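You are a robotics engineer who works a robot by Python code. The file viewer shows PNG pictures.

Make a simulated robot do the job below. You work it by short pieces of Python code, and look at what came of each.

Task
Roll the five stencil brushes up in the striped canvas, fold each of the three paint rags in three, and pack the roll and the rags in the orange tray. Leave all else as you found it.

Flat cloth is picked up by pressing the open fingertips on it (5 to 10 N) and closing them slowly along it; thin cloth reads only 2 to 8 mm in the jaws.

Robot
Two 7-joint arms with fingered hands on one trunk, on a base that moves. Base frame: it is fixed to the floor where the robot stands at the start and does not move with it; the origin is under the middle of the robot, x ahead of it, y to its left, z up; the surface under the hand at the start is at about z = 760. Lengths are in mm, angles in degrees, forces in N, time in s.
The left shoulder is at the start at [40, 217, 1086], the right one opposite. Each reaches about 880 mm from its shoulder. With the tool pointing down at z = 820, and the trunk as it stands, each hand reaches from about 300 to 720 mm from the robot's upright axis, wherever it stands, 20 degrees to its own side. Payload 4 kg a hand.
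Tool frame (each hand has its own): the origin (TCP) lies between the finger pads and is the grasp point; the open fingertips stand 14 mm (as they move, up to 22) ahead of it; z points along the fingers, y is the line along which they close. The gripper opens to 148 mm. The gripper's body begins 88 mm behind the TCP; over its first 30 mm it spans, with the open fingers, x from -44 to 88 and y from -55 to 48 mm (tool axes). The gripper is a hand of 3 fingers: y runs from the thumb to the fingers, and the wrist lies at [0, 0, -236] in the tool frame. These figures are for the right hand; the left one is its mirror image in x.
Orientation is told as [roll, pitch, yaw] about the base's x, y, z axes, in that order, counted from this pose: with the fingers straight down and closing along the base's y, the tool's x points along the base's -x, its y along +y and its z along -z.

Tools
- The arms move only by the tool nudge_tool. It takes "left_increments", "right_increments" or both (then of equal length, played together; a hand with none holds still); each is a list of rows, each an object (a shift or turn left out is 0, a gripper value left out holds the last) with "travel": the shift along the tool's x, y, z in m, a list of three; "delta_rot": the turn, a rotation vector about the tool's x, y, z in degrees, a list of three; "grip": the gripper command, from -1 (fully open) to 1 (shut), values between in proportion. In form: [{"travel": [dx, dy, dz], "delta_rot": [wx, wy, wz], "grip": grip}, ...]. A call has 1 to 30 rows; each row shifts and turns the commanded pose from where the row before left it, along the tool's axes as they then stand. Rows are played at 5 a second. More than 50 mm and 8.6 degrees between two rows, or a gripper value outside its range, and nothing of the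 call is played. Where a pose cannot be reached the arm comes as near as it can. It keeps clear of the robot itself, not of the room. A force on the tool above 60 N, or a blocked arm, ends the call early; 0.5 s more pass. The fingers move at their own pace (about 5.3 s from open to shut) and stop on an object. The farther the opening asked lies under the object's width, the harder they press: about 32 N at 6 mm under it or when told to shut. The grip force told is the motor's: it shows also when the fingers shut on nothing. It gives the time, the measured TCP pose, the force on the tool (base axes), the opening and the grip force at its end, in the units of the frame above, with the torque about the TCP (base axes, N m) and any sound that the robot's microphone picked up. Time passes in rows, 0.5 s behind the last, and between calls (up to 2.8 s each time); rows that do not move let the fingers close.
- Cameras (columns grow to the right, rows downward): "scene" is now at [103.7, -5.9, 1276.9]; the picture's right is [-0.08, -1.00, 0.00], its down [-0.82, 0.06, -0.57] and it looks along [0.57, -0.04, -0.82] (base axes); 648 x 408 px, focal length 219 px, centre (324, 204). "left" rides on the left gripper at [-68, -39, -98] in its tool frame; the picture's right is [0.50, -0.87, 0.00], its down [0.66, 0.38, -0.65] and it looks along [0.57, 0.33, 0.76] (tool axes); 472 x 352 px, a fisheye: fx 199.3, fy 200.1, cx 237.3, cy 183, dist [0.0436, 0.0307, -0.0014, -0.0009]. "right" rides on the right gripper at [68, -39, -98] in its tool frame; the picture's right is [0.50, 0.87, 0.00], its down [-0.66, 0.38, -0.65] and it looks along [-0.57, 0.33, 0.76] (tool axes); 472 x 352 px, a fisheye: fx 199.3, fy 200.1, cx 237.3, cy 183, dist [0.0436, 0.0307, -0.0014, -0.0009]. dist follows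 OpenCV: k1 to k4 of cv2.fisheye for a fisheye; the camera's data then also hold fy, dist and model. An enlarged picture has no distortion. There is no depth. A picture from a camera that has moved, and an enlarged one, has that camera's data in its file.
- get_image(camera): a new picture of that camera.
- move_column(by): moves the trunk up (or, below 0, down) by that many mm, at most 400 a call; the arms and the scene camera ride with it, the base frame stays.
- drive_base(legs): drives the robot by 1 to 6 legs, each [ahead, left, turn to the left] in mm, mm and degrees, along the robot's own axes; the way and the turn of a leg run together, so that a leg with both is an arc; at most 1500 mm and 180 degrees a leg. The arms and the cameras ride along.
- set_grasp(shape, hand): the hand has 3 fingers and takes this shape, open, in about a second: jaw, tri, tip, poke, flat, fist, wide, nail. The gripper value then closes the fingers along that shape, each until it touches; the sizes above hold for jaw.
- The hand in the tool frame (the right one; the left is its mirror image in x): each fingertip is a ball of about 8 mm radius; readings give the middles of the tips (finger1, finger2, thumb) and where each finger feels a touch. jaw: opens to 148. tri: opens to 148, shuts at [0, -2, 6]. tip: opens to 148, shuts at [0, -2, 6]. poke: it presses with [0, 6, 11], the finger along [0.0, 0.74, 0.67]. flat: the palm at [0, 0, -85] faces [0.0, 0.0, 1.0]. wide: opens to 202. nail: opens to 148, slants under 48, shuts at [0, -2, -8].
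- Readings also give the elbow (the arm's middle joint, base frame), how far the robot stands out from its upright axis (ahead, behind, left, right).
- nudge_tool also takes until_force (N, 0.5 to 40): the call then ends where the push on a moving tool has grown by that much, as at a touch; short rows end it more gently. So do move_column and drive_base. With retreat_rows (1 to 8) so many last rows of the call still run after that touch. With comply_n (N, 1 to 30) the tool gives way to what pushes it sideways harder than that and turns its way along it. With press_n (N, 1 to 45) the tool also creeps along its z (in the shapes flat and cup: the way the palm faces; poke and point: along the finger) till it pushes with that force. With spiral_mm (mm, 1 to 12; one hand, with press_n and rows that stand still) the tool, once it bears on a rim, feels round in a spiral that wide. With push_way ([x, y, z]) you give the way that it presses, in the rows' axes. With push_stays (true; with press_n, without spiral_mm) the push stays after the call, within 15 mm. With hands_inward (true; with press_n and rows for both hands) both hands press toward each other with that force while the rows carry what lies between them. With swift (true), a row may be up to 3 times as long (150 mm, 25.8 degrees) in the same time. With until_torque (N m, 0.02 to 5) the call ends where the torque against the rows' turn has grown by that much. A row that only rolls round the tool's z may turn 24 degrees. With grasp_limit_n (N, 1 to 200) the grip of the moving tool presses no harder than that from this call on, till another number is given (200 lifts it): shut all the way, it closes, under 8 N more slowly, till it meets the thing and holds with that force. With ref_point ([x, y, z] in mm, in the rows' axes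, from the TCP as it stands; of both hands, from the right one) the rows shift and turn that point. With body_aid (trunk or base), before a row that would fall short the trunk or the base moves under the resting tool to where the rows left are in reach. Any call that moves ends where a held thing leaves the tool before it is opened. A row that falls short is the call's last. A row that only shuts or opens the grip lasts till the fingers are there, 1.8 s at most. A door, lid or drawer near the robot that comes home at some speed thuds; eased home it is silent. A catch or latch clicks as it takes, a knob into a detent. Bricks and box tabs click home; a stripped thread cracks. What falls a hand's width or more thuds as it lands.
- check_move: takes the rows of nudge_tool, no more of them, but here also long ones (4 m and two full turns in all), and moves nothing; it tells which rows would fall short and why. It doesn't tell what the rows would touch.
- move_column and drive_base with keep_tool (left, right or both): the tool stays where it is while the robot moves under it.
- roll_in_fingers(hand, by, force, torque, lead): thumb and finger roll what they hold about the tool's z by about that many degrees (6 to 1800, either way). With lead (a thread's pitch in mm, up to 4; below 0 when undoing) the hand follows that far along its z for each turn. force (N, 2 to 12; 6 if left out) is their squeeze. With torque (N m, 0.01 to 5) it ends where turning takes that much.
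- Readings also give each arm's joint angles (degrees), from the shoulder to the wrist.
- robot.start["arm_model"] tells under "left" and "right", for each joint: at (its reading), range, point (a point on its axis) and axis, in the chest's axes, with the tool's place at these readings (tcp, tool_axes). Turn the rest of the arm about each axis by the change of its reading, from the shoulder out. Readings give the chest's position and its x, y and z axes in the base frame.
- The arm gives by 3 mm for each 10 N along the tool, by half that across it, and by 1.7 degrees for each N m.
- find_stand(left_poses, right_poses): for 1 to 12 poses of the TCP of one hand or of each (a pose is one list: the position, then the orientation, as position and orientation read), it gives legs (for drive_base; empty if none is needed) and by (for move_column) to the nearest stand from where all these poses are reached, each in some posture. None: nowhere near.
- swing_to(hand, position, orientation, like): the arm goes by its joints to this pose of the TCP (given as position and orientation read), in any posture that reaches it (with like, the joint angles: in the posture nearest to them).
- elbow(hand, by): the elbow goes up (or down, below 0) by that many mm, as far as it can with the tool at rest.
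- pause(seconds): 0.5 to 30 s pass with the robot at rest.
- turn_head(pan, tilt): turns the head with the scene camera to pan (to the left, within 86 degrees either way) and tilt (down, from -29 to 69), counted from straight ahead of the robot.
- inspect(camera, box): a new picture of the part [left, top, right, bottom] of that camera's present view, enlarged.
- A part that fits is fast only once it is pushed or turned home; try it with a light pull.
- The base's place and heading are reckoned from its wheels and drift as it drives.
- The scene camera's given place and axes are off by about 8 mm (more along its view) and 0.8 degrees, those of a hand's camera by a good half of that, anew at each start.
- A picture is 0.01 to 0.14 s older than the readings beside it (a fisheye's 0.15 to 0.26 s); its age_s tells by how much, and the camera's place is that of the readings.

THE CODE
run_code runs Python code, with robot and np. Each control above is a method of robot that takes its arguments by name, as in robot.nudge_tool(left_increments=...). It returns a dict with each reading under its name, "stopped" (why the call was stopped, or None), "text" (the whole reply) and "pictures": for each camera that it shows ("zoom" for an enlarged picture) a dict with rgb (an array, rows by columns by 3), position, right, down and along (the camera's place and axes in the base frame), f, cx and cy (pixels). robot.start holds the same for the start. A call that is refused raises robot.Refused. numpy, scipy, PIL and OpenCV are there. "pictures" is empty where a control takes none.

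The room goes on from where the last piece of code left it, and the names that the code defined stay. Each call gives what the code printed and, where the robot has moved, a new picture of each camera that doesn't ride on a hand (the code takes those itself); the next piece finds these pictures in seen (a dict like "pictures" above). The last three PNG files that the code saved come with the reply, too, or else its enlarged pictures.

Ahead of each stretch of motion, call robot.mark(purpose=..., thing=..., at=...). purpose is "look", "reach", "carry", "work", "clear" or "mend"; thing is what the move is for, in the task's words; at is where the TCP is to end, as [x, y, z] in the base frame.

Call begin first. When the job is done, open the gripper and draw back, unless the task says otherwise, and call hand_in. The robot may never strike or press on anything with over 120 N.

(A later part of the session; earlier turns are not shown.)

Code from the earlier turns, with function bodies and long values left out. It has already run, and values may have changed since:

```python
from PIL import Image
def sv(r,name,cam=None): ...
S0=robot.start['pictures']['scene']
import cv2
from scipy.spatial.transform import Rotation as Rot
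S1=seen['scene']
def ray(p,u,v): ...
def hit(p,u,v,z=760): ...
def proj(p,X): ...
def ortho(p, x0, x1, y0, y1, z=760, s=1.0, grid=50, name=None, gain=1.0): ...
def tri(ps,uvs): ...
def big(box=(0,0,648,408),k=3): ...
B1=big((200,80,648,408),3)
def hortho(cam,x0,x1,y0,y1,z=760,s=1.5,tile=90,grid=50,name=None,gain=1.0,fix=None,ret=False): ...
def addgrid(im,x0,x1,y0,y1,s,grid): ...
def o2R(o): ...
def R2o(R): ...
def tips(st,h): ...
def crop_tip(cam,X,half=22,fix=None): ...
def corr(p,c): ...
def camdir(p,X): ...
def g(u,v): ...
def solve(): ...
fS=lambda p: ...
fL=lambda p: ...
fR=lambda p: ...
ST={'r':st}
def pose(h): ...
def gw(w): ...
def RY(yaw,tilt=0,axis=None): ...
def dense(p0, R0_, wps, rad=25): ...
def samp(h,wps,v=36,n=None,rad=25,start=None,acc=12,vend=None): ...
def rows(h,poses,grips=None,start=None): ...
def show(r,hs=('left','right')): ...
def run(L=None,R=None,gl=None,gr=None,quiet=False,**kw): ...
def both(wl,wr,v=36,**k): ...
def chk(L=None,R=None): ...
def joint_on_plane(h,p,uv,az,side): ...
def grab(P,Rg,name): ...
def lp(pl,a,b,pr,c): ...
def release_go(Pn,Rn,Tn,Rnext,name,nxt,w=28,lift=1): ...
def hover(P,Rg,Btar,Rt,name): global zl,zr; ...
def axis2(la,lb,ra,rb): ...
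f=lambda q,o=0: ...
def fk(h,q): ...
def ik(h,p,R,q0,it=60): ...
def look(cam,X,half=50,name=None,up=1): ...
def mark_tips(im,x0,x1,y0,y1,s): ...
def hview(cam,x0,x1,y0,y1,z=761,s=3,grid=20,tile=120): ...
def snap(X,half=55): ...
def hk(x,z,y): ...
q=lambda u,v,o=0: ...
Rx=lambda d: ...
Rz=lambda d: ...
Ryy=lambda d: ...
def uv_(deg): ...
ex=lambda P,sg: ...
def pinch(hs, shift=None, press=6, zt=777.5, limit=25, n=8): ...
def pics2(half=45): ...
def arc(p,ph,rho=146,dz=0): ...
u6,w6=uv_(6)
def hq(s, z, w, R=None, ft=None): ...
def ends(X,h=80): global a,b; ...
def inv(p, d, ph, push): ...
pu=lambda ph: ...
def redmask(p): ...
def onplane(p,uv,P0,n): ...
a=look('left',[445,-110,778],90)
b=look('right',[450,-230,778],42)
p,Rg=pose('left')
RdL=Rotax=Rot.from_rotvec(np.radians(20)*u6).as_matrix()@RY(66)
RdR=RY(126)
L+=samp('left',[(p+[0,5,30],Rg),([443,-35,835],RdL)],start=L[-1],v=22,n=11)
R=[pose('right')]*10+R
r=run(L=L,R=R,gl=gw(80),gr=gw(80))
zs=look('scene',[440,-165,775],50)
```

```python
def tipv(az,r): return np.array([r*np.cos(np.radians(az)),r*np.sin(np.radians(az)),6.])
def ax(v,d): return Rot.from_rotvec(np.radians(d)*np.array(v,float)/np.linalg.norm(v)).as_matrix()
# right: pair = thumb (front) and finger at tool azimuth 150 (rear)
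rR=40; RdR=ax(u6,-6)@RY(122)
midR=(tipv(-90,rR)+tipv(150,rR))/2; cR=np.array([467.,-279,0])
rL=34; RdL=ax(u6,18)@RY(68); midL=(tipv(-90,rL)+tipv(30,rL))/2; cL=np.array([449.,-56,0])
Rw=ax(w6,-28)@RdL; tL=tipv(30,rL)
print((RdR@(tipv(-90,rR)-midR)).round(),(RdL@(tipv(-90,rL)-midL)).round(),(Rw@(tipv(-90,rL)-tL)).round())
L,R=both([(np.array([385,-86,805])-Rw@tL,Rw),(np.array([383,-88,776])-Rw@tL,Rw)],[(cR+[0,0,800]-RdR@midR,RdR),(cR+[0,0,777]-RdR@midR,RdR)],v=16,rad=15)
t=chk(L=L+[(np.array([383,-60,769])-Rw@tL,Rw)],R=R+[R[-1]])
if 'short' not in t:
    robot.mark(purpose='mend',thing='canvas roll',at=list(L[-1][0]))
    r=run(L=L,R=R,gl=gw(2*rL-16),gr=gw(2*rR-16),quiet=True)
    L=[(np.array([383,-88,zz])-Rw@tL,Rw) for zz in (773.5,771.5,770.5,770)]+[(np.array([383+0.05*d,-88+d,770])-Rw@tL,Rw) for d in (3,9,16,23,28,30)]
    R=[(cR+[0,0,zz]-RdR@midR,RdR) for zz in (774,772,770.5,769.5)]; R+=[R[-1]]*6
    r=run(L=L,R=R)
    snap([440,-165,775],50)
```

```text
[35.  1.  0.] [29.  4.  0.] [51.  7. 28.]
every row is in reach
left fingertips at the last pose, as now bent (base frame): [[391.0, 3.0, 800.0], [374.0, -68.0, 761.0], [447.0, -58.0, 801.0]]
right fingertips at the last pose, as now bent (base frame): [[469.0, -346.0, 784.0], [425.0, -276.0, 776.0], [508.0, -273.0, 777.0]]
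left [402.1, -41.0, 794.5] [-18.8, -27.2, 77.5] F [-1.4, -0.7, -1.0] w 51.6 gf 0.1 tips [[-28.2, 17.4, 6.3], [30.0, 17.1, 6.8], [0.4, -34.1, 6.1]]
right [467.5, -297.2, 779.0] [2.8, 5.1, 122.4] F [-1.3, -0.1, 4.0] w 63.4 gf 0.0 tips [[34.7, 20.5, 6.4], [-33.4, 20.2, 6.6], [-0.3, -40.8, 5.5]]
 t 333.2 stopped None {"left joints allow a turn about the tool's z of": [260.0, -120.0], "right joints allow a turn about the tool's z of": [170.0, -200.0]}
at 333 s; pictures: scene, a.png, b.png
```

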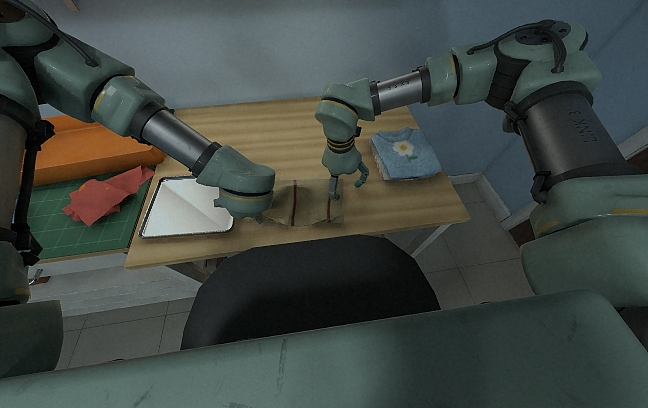

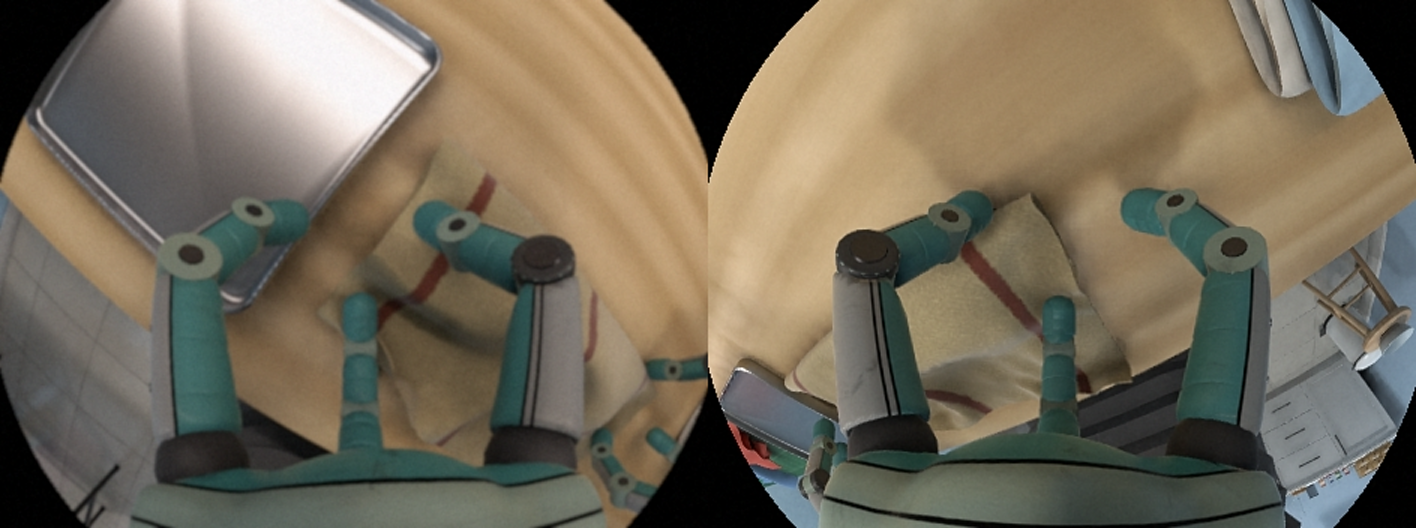

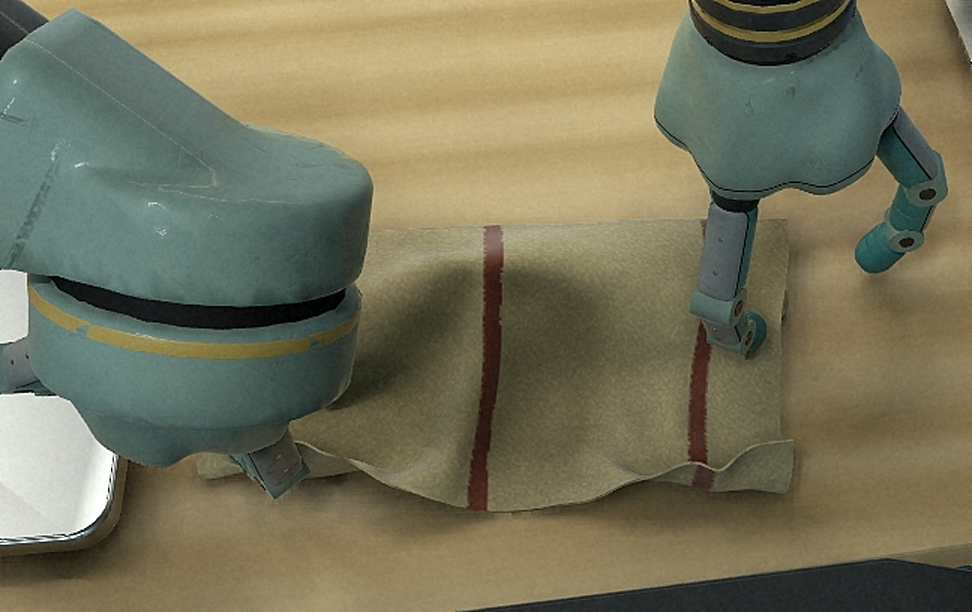

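```python
rL=37; RdL=ax(u6,18)@RY(67); midL=(tipv(-90,rL)+tipv(30,rL))/2; cL=np.array([451.,-56,0])
robot.mark(purpose='reach',thing='canvas roll ends',at=list(cL+[0,0,770]-RdL@midL))
p,Rl=pose('left')
L=samp('left',[(p+[2,0,24],Rl),(cL+[0,0,800]-RdL@midL,RdL),(cL+[0,0,772]-RdL@midL,RdL)],v=16,acc=6,rad=12)
r=run(L=L,gl=gw(2*rL-16),quiet=True)
r=robot.nudge_tool(left_increments=[{},{},{},{}],right_increments=[{},{},{},{}],press_n=6); ST['r']=r; show(r)
print(tips(r,'left').round(),tips(r,'right').round())
snap([440,-165,775],50)
```

```text
left [449.0, -41.0, 782.9] [8.9, -15.4, 65.4] F [-0.8, -2.4, 4.8] w 58.0 gf 0.2 tips [[-32.7, 18.8, 6.0], [30.0, 19.4, 5.7], [-0.9, -36.6, 6.1]]
right [467.5, -297.6, 778.9] [2.8, 5.0, 122.4] F [-0.2, -0.2, 5.3] w 63.6 gf 0.0 tips [[34.7, 20.5, 6.4], [-35.1, 19.8, 5.1], [-0.3, -40.8, 5.5]]
 t 337.7 stopped None {'left_mean force': [-0.76, -2.07, 4.23], 'right_mean force': [-0.71, -0.29, 5.28], "left joints allow a turn about the tool's z of": [200.0, -180.0], "right joints allow a turn about the tool's z of": [170.0, -200.0]}
[[445.  -3. 789.]
 [419. -58. 772.]
 [483. -52. 772.]] [[ 469. -338.  777.]
 [ 432. -279.  772.]
 [ 502. -276.  771.]]
at 338 s; pictures: scene, a.png, b.png
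```

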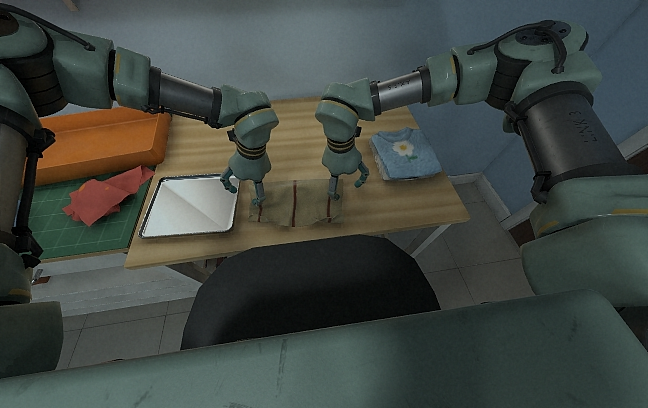

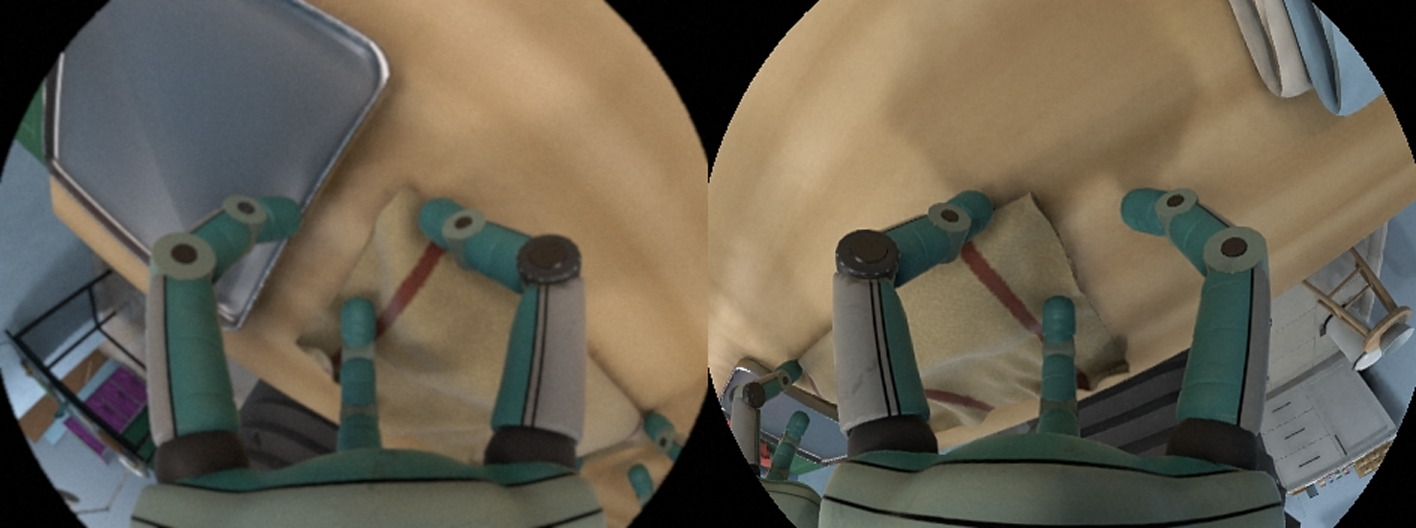

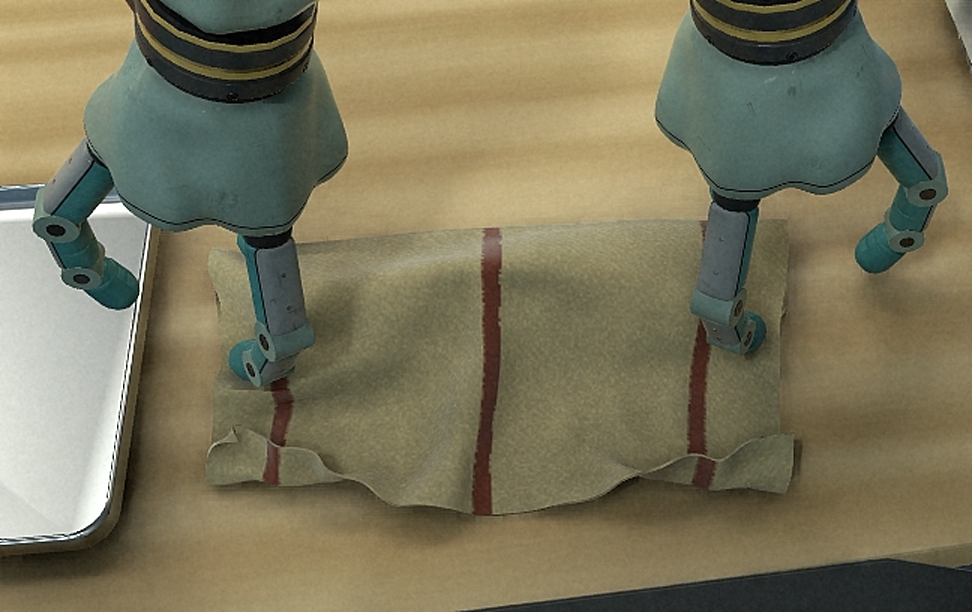

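```python
def close_comp(spec,limit=25,extra=3):
    # spec: {hand:(mid vector in tool, r)}
    a={}; n=int(np.ceil((max(r_ for m,r_ in spec.values())-8)/2.8))
    for h,(m,r_) in spec.items():
        d=np.array([m[0],m[1],0]); d=d/np.linalg.norm(d)*(r_-8)/2; k=int(np.ceil((r_-8)/2.8))
        a[h+'_increments']=[{'travel':[float(x) for x in d/k/1000] if i<k else [0,0,0],'grip':1} for i in range(n+extra)]
    r=robot.nudge_tool(**a,grasp_limit_n=limit); ST['r']=r; show(r,list(spec)); return r
r=close_comp({'left':(midL,rL),'right':(midR,rR)})
pics2(55); zs=look('scene',[440,-165,775],50); Image.fromarray(np.clip(cv2.resize(zs['rgb'],None,fx=1.5,fy=1.5,interpolation=cv2.INTER_CUBIC)*1.5,0,255).astype(np.uint8)).save('b.png')
```

```text
left [452.6, -53.5, 778.7] [8.6, -15.7, 65.5] F [1.0, -1.5, 3.8] w 0.0 gf 24.9 tips [[-8.2, 6.0, 8.0], [6.8, 9.1, 6.1], [0.4, -5.0, 7.4]]
right [466.9, -281.7, 777.4] [2.7, 5.3, 122.3] F [-1.1, -0.5, 4.2] w 0.0 gf 25.4 tips [[5.1, 4.5, 7.2], [-10.1, 8.1, 4.7], [-0.2, -3.9, 5.8]]
 t 340.9 stopped None {'left_mean force': [0.2, -1.36, 5.09], 'right_mean force': [-0.97, -0.61, 4.6], "left joints allow a turn about the tool's z of": [200.0, -180.0], "right joints allow a turn about the tool's z of": [170.0, -200.0]}
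at 345 s; pictures: scene, a.png, b.png
```

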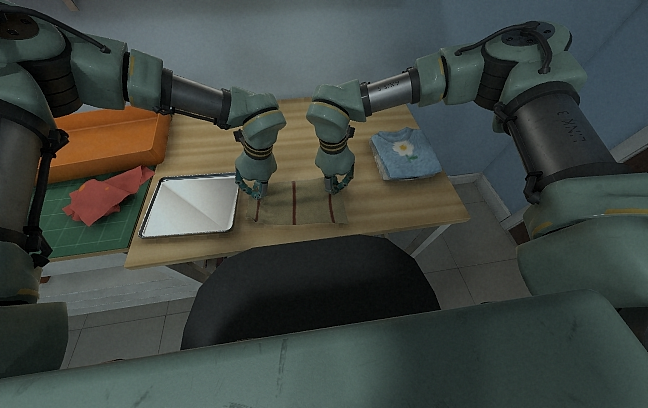

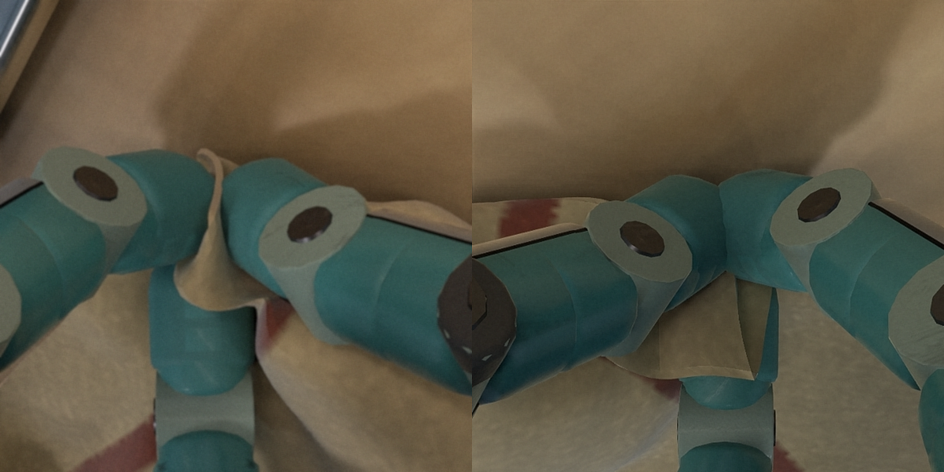

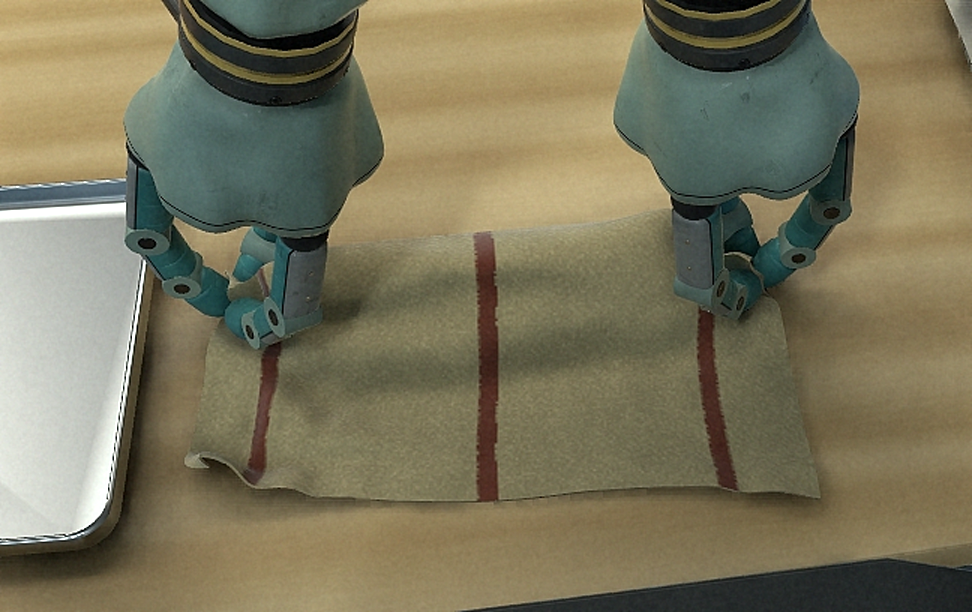

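```python
robot.mark(purpose='work',thing='canvas roll',at=[453,-54,810])
pl,Rl=pose('left');pr,Rr=pose('right')
dz=(2,5,10,16,22,27,30,30,30,30)
r=run(L=[(pl+[0,0,d],Rl) for d in dz],R=[(pr+[0,0,d],Rr) for d in dz],gl=1,gr=1)
snap([440,-165,790],50)
```

```text
left [451.7, -53.3, 806.6] [8.8, -15.7, 65.4] F [-0.8, -1.2, -1.3] w 0.0 gf 25.1 tips [[-8.2, 6.0, 8.0], [6.8, 9.1, 6.1], [0.4, -5.0, 7.4]]
right [467.1, -281.3, 804.9] [2.7, 5.4, 122.3] F [-0.4, 0.1, -1.1] w 0.0 gf 24.7 tips [[5.1, 4.5, 7.2], [-8.9, 7.7, 4.9], [-0.2, -3.9, 5.8]]
 t 346.9 stopped None {'left_mean force': [-0.55, -1.27, -1.38], 'right_mean force': [-0.4, -0.09, -1.11], "left joints allow a turn about the tool's z of": [190.0, -180.0], "right joints allow a turn about the tool's z of": [170.0, -200.0]}
at 350 s; pictures: scene, a.png, b.png
```

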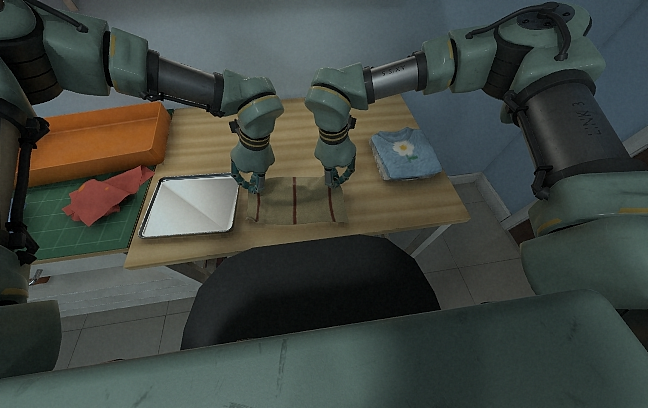

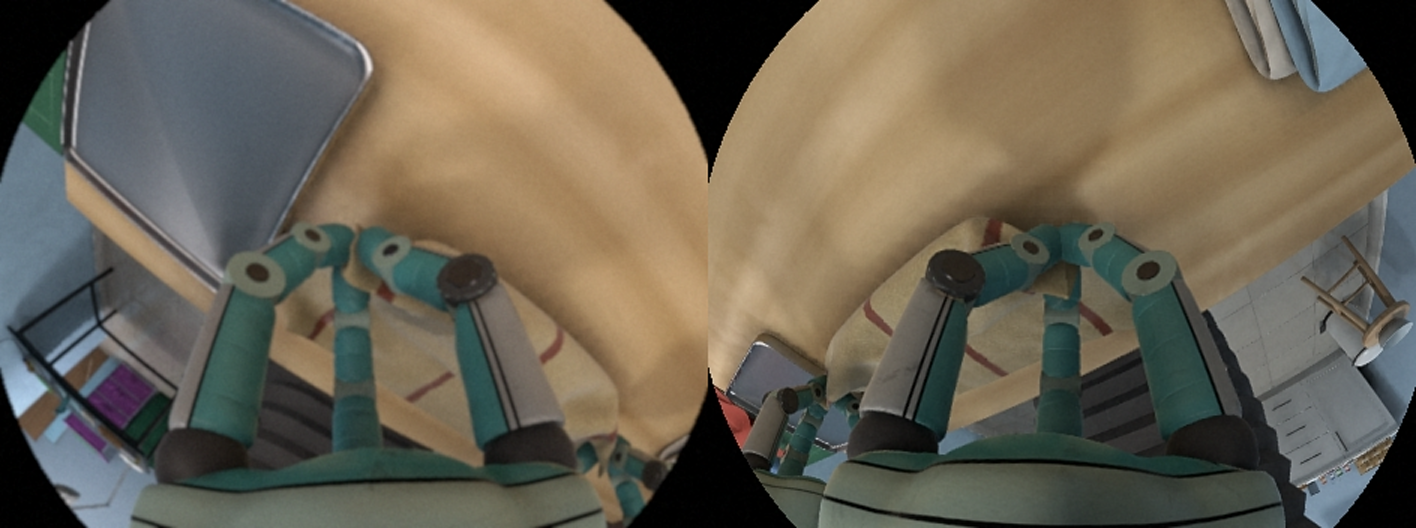

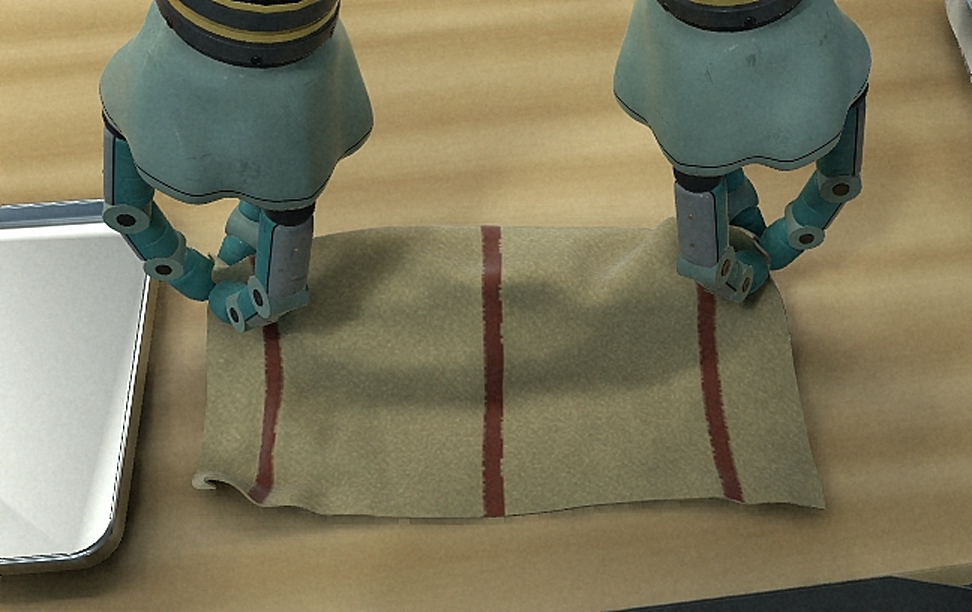

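```python
robot.mark(purpose='work',thing='canvas roll',at=[545,-48,890])
pl,Rl=pose('left');pr,Rr=pose('right')
d1=np.array([20,2,45]);d2=np.array([95,6,82])
L,R=both([(pl+d1,Rl),(pl+d2,Rl)],[(pr+d1,Rr),(pr+d2+[0,0,1.5],Rr)],v=14,acc=4)
r=run(L=L,R=R,gl=1,gr=1)
snap([520,-160,840],55)
```

```text
left [547.2, -47.9, 888.6] [8.8, -15.6, 65.4] F [-0.9, -1.1, -1.1] w 0.0 gf 25.8 tips [[-8.2, 6.1, 7.3], [6.8, 9.1, 6.1], [0.4, -5.0, 7.4]]
right [563.2, -275.8, 888.7] [2.7, 5.4, 122.3] F [-1.3, -0.7, -1.0] w 0.0 gf 24.9 tips [[5.1, 4.5, 7.2], [-8.9, 7.7, 4.9], [-0.2, -3.9, 5.8]]
 t 353.8 stopped None {"left joints allow a turn about the tool's z of": [160.0, -180.0], "right joints allow a turn about the tool's z of": [190.0, -170.0]}
at 356 s; pictures: scene, a.png, b.png
```

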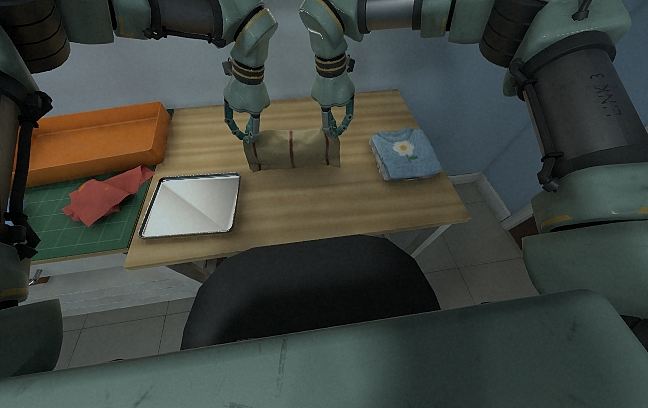

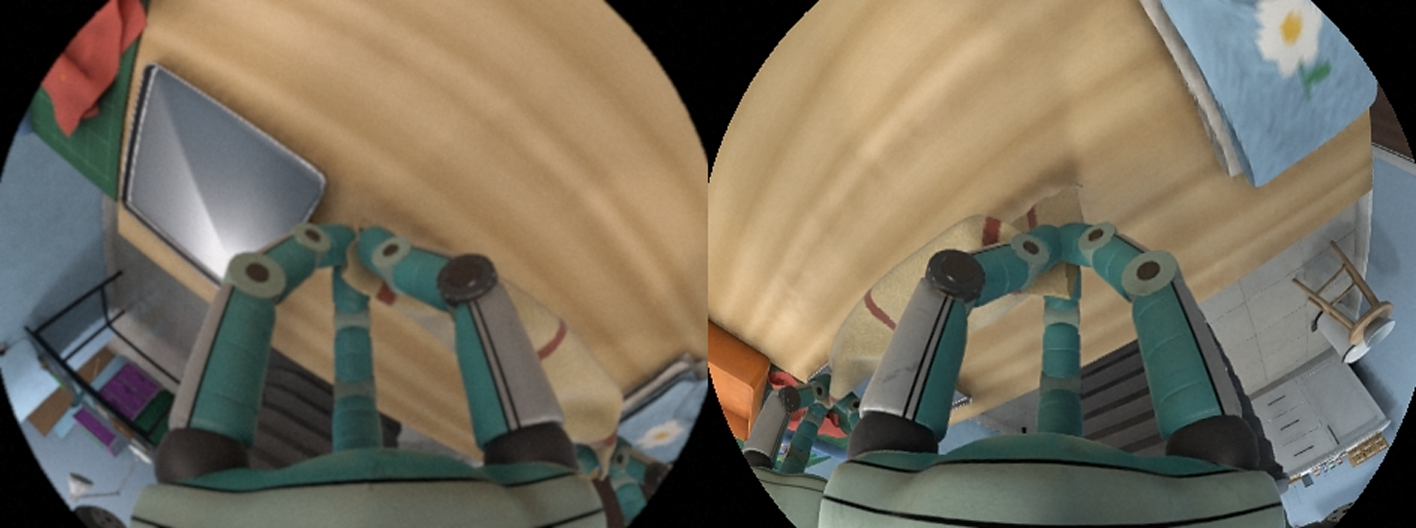

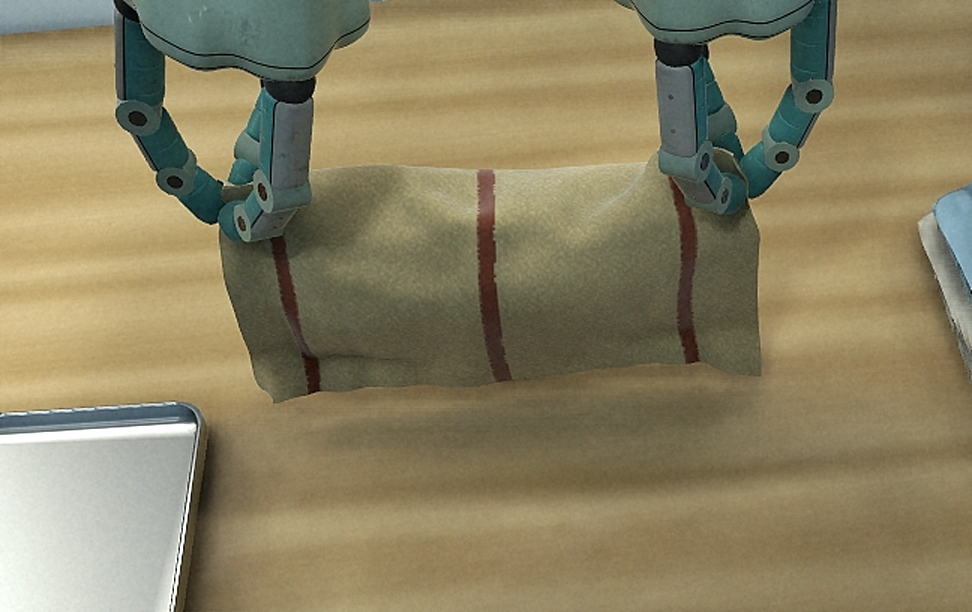

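```python
pl,Rl=pose('left');pr,Rr=pose('right')
pin=np.array([0,0,7.]); ql=pl+Rl@pin; qr=pr+Rr@pin; axr=(ql-qr); axr/=np.linalg.norm(axr)
def rp(d,ang): 
    A=ax(axr,ang); return (ql+d-A@Rl@pin,A@Rl),(qr+d-A@Rr@pin,A@Rr)
seq=[(np.array([-22,-4,-14.]),5),(np.array([-60,-14,-45.]),20),(np.array([-95,-22,-82.]),33),(np.array([-112,-26,-101.]),36)]
wl=[rp(*s)[0] for s in seq]; wr=[rp(*s)[1] for s in seq]
L,R=both(wl,wr,v=12,acc=4); print(len(L)); t=chk(L=L,R=R)
if 'short' not in t:
    robot.mark(purpose='work',thing='canvas roll',at=list(L[-1][0]))
    r=run(L=L,R=R,gl=1,gr=1)
    snap([450,-180,780],50)
```

```text
19
every row is in reach
left fingertips at the last pose, as now bent (base frame): [[435.0, -63.0, 784.0], [426.0, -75.0, 788.0], [439.0, -74.0, 777.0]]
right fingertips at the last pose, as now bent (base frame): [[450.0, -309.0, 782.0], [442.0, -299.0, 789.0], [454.0, -300.0, 779.0]]
left [439.4, -73.2, 786.8] [40.2, 2.6, 62.0] F [0.4, -2.7, 1.0] w 0.0 gf 25.0 tips [[-8.2, 6.1, 7.3], [6.8, 9.1, 6.1], [0.4, -5.0, 7.4]]
right [454.9, -301.0, 786.1] [34.6, -11.8, 120.4] F [-1.2, 0.9, -2.2] w 0.0 gf 25.0 tips [[4.2, 5.5, 7.4], [-7.8, 7.9, 4.7], [-0.2, -3.9, 5.8]]
 t 360.0 stopped None {"left joints allow a turn about the tool's z of": [140.0, -200.0], "right joints allow a turn about the tool's z of": [190.0, -150.0]}
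at 361 s; pictures: scene, a.png, b.png
```

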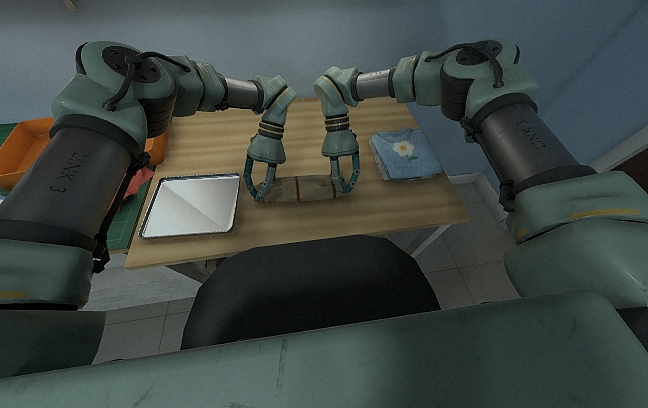

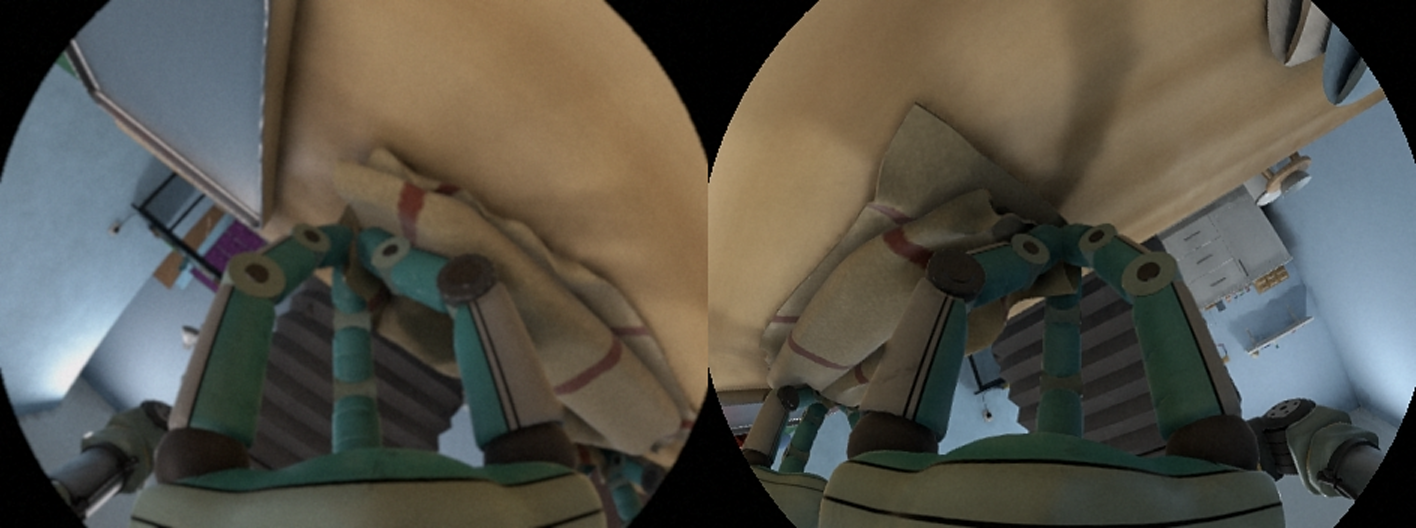

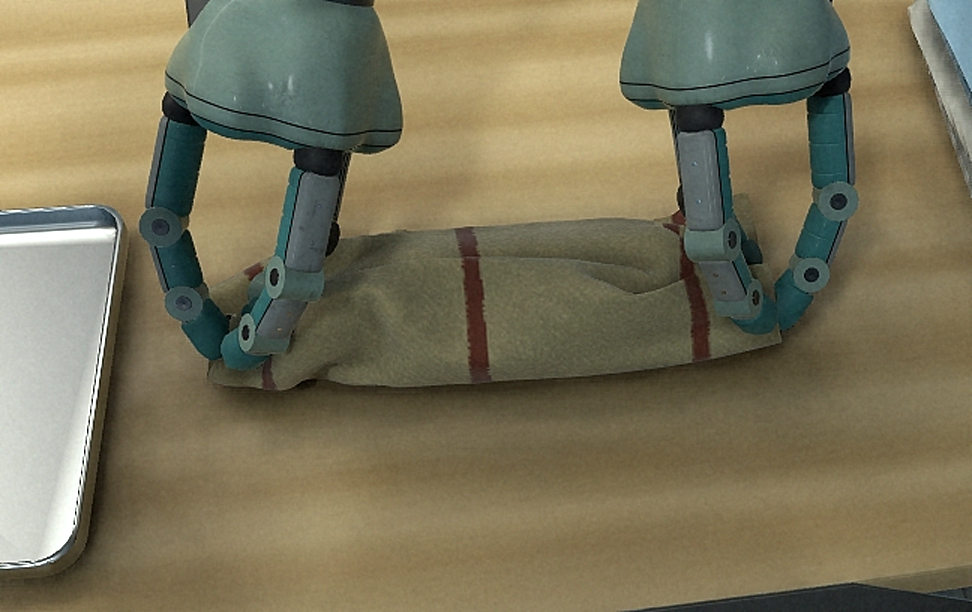

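```python
robot.mark(purpose='clear',thing='canvas roll',at=[440,-30,870])
pl,Rl=pose('left');pr,Rr=pose('right')
L=[(pl+[0,0,d],Rl) for d in (0.5,1.5,3,4.5)];R=[(pr+[0,0,d],Rr) for d in (0.5,1.5,3,4.5)]
L+=samp('left',[(pl+[8,20,40],Rl),([440,-10,890],RY(80))],n=11,start=L[-1],v=20);R+=samp('right',[(pr+[8,-20,40],Rr),([450,-340,890],RY(110))],n=11,start=R[-1],v=20)
r=run(L=L,R=R,gl=gw(30),gr=gw(30))
snap([450,-180,780],45)
```

```text
left [439.1, -9.8, 888.7] [0.1, 0.1, 80.3] F [-0.2, -0.6, -0.9] w 29.8 gf 0.1 tips [[-20.2, 11.9, 6.6], [19.6, 12.2, 6.2], [-0.3, -24.1, 6.0]]
right [449.7, -340.1, 890.8] [0.1, 0.2, 110.1] F [-0.8, -0.8, -1.2] w 28.8 gf 0.1 tips [[20.0, 12.0, 5.8], [-19.4, 12.1, 6.0], [0.6, -22.9, 5.4]]
 t 365.6 stopped None {"left joints allow a turn about the tool's z of": [190.0, -180.0], "right joints allow a turn about the tool's z of": [170.0, -210.0]}
at 366 s; pictures: scene, a.png, b.png
```

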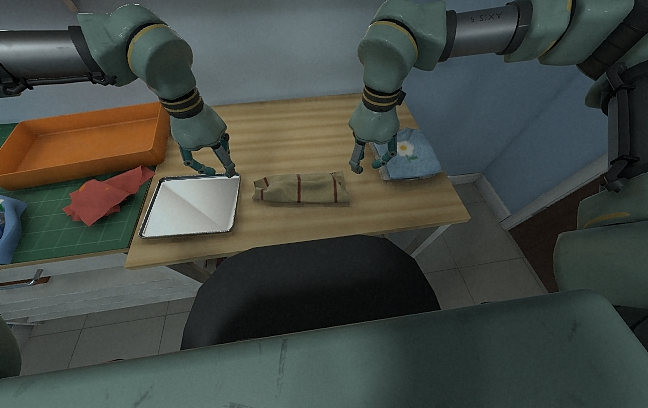

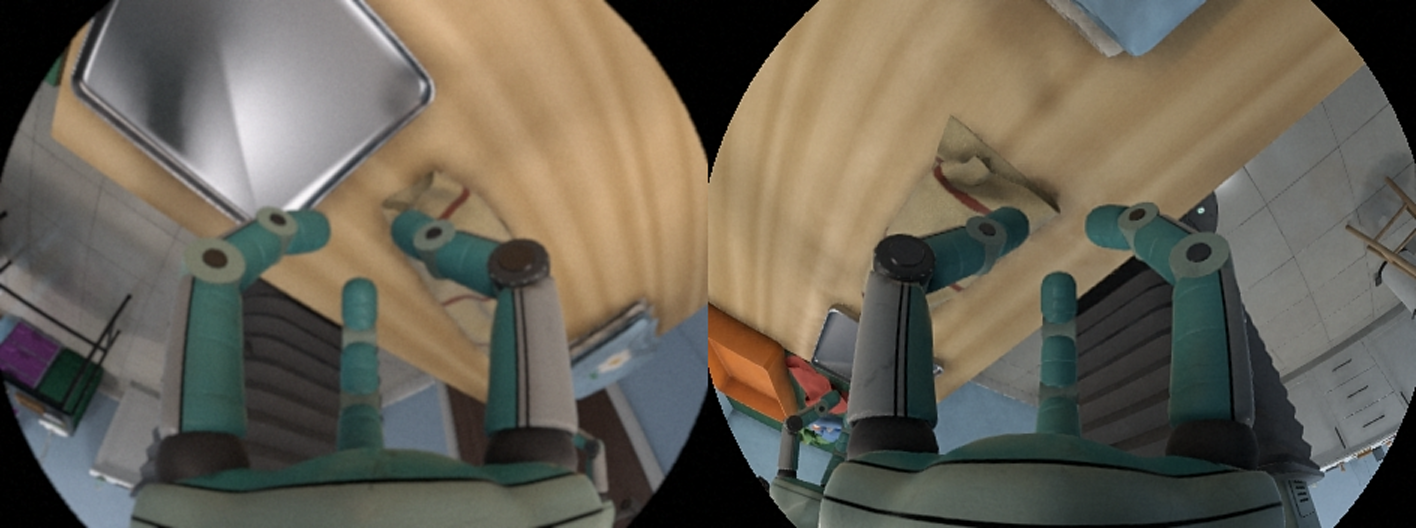

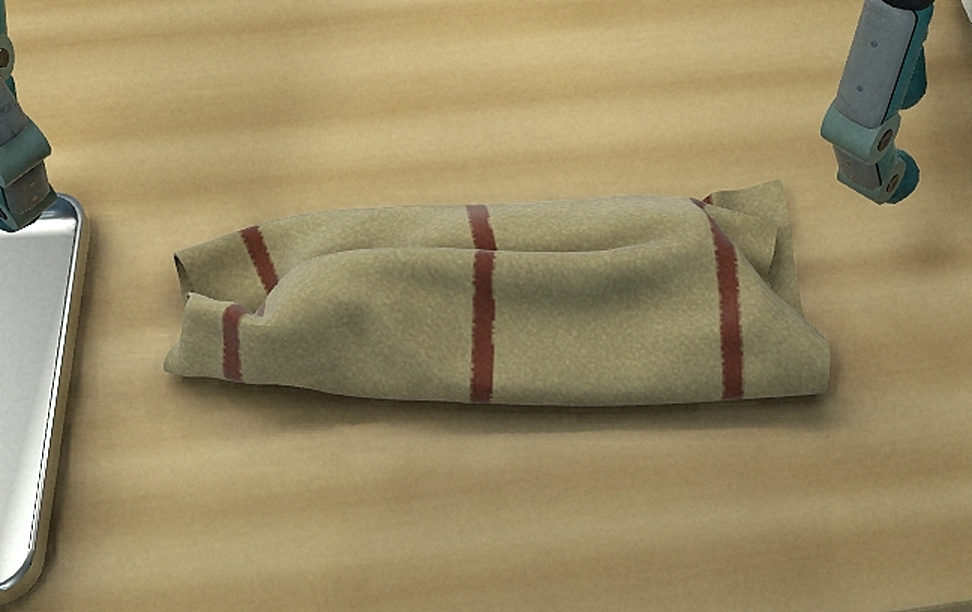

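```python
s1=fS(S1)
print('wall foot',[hit(s1,u,v,0).round() for u,v in [(45,353),(2,378)]])
print('bench corners',[hit(s1,u,v,760).round() for u,v in [(123,137),(247,98),(323,253)]])
print('shelf',tri([fS(S0),s1],[(398,5),(648,88)]))
for zz in (1100,1150,1200): print(zz,[hit(fS(S0),u,v,zz).round() for u,v in [(143,20),(398,5)]],[hit(s1,u,v,zz).round() for u,v in [(437,52),(648,88),(195,10)]])
a=fL(robot.get_image(camera='left')['pictures']['left'])
ortho(a,-1200,500,-700,1900,z=0,s=0.35,grid=200,name='a.png');
```

```text
wall foot [array([-693., 1183.,    0.]), array([-844., 1213.,    0.])]
bench corners [array([ 160., 1220.,  760.]), array([ 714., 1112.,  760.]), array([293., 234., 760.])]
shelf (array([-587.0358359 ,  230.58142667, 1440.69801511]), [array([-4.02092208e+07,  1.06237840e+08]), array([-1.25021720e+08,  4.59925434e+07])])
1100 [array([ 781.,  369., 1100.]), array([ 848., -255., 1100.])] [array([ 774.,  259., 1100.]), array([ 819., -131., 1100.]), array([ 667., 1250., 1100.])]
1150 [array([ 586.,  261., 1150.]), array([ 634., -183., 1150.])] [array([ 584.,  203., 1150.]), array([ 617.,  -79., 1150.]), array([ 507.,  918., 1150.])]
1200 [array([ 390.,  152., 1200.]), array([ 419., -110., 1200.])] [array([ 394.,  147., 1200.]), array([ 415.,  -26., 1200.]), array([ 347.,  587., 1200.])]
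at 366 s; pictures: a.png
```

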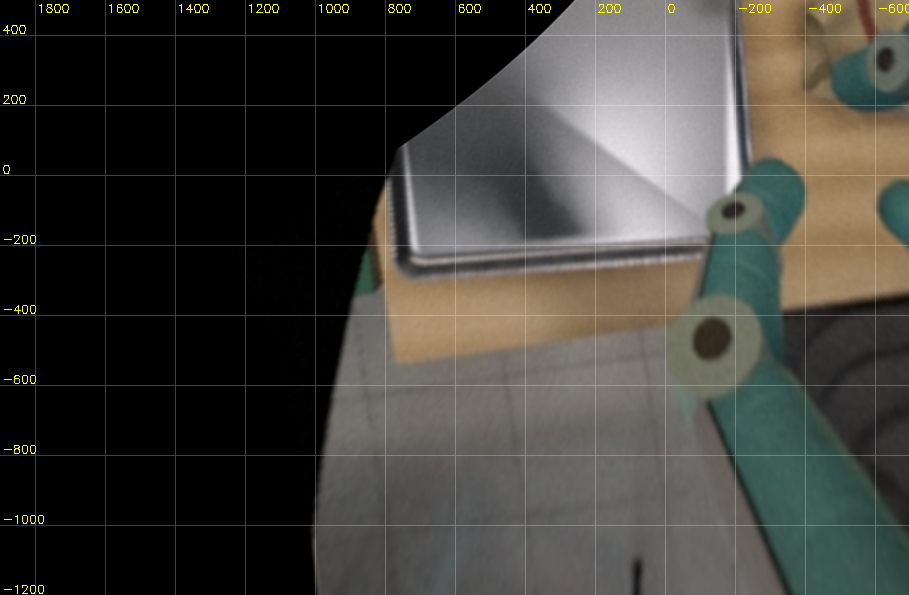

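```python
robot.mark(purpose='look',thing='paint rags',at=list(pose('left')[0]))
r=robot.turn_head(pan=52,tilt=36); ST['r']=r
B2=big((0,0,648,408),2); Image.fromarray(np.clip(B2['rgb']*1.4,0,255).astype(np.uint8)).save('a.png')
```

```text
at 367 s; pictures: scene, a.png
```

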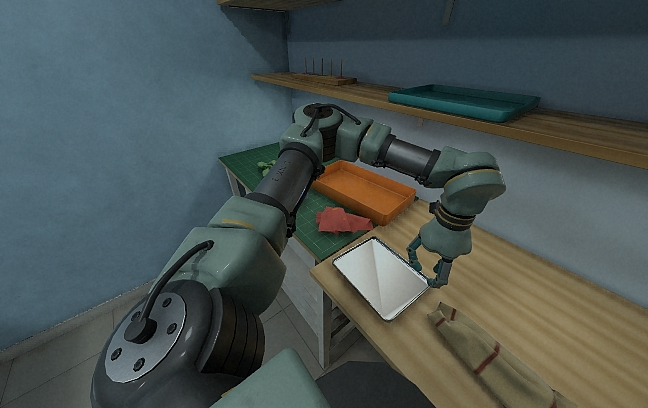

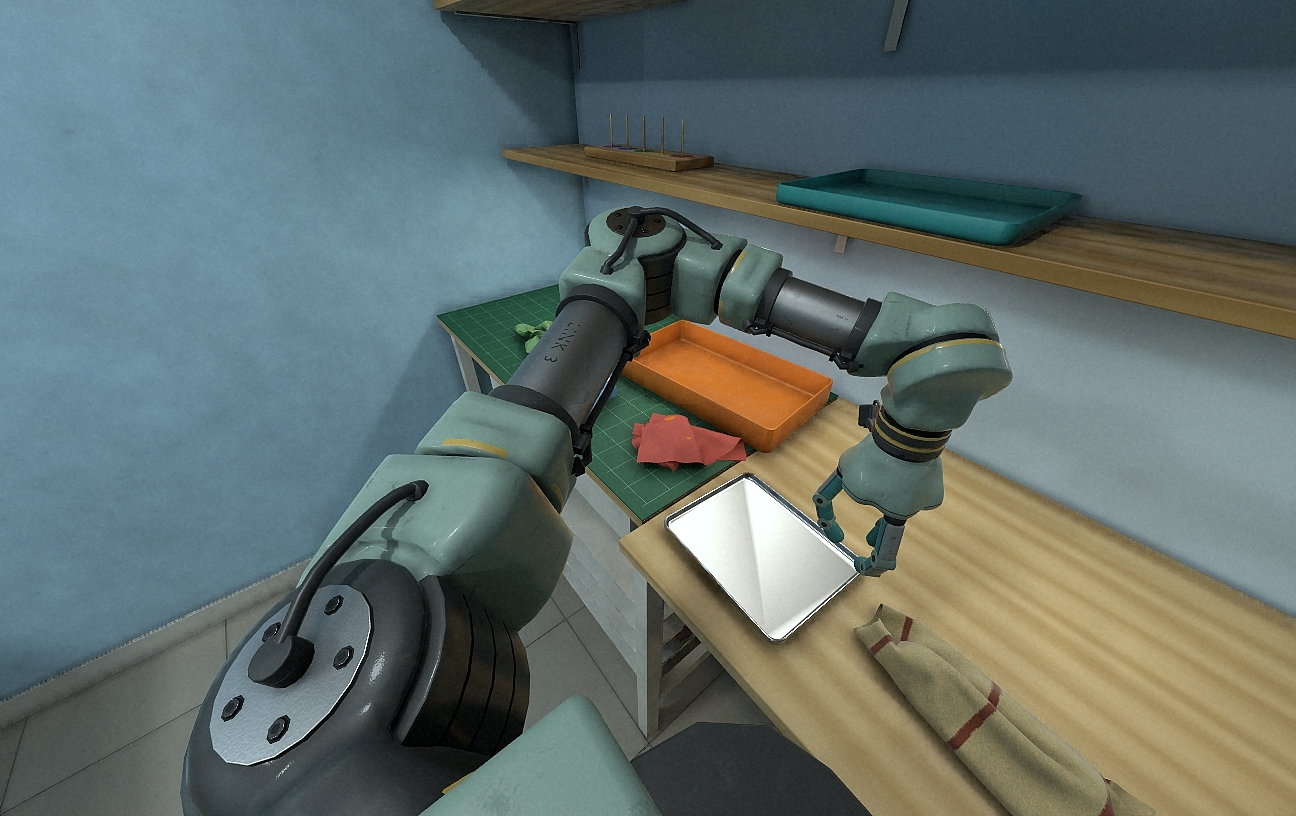

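```python
b2=fS(B2)
print('wall foot',[hit(b2,u,v,0).round() for u,v in [(0,729),(150,660),(290,592)]])
print('bench',[hit(b2,u,v,760).round() for u,v in [(437,316),(555,286),(642,518),(836,395),(1296,615)]])
# shelf: back edge on the wall plane
Pw=hit(b2,836,395,760); Pw2=hit(b2,1296,615,760); dw=(Pw2-Pw)/np.linalg.norm(Pw2-Pw); nw=np.array([-dw[1],dw[0],0]); print(np.degrees(np.arctan2(nw[1],nw[0])))
sb=[onplane(b2,uv,Pw,nw) for uv in [(582,145),(1296,246),(720,168)]]; print([x.round() for x in sb])
zt=np.mean([x[2] for x in sb[1:]]); sf=[hit(b2,u,v,zt) for u,v in [(503,152),(900,233),(1296,316)]]; print([x.round() for x in sf],[round(nw@(x-Pw)) for x in sf])
print('under',[onplane(b2,uv,sf[1],nw).round() for uv in [(900,250),(1296,338)]],'bracket',onplane(b2,(840,252),Pw,nw).round())
for n,uv in [('tray rim',(682,321)),('',(832,379)),('',(771,432))]: print(n,[hit(b2,*uv,zz).round() for zz in (810,825)])
print(tri([b2,fS(B1)],[(771,432),(541,294)]),tri([b2,fS(B1)],[(682,321),(299,104)]))
```

```text
wall foot [array([-1125.,  1044.,     0.]), array([-844., 1069.,    0.]), array([-514., 1114.,    0.])]
bench [array([ 155., 1207.,  760.]), array([ 545., 1257.,  760.]), array([297., 239., 760.]), array([832., 314., 760.]), array([ 931., -323.,  760.])]
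8.856184031402856
[array([ 685., 1255., 1168.]), array([ 896.,  -99., 1168.]), array([ 771.,  703., 1161.])]
[array([ 442., 1239., 1164.]), array([ 606.,  155., 1164.]), array([ 645., -141., 1164.])] [-243, -247, -255]
under [array([ 607.,  149., 1146.]), array([ 654., -149., 1147.])] bracket [ 821.  385. 1051.]
tray rim [array([695., 713., 810.]), array([676., 687., 825.])]
 [array([803., 316., 810.]), array([781., 301., 825.])]
 [array([570., 251., 810.]), array([555., 239., 825.])]
(array([552.30599615, 234.98045635, 833.28374093]), [array([ 1.4, -2. ]), array([-1.9,  4. ])]) (array([670.69279839, 678.23549133, 831.45675874]), [array([ 0.4, -0.7]), array([-0.4,  1.5])])
at 367 s; pictures: none, as the robot has not moved
```

```python
robot.mark(purpose='reach',thing='paint rags',at=[353,685,889])
r=robot.drive_base(legs=[[0,700,0]]); ST['r']=r; show(r); print(r['robot x, y, heading'],r['stands out'])
r=robot.turn_head(pan=0,tilt=56); ST['r']=r
Bc=big((130,80,500,280),3); ortho(fS(Bc),180,760,150,1100,z=762,s=1.4,grid=50,name='a.png',gain=1.5);
a=robot.get_image(camera='left')['pictures']['left'];b=robot.get_image(camera='right')['pictures']['right']
Image.fromarray(np.hstack([a['rgb'],b['rgb']])).save('b.png')
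```

```text
left [349.5, 699.5, 888.2] [0.1, 0.3, 80.8] F [-0.3, -0.3, -0.4] w 29.8 gf 0.0 tips [[-20.2, 11.9, 6.6], [19.6, 12.2, 6.2], [-0.3, -24.1, 6.0]]
right [363.1, 369.8, 891.1] [0.1, 0.4, 110.7] F [-0.9, 0.4, -0.5] w 28.8 gf 0.0 tips [[20.0, 12.0, 5.8], [-19.4, 12.1, 6.0], [0.6, -22.9, 5.4]]
 t 371.1 stopped None 
[-89.4, 461.1, 7.7] [550.0, 280.0, 500.0, 480.0]
at 373 s; pictures: scene, a.png, b.png
```

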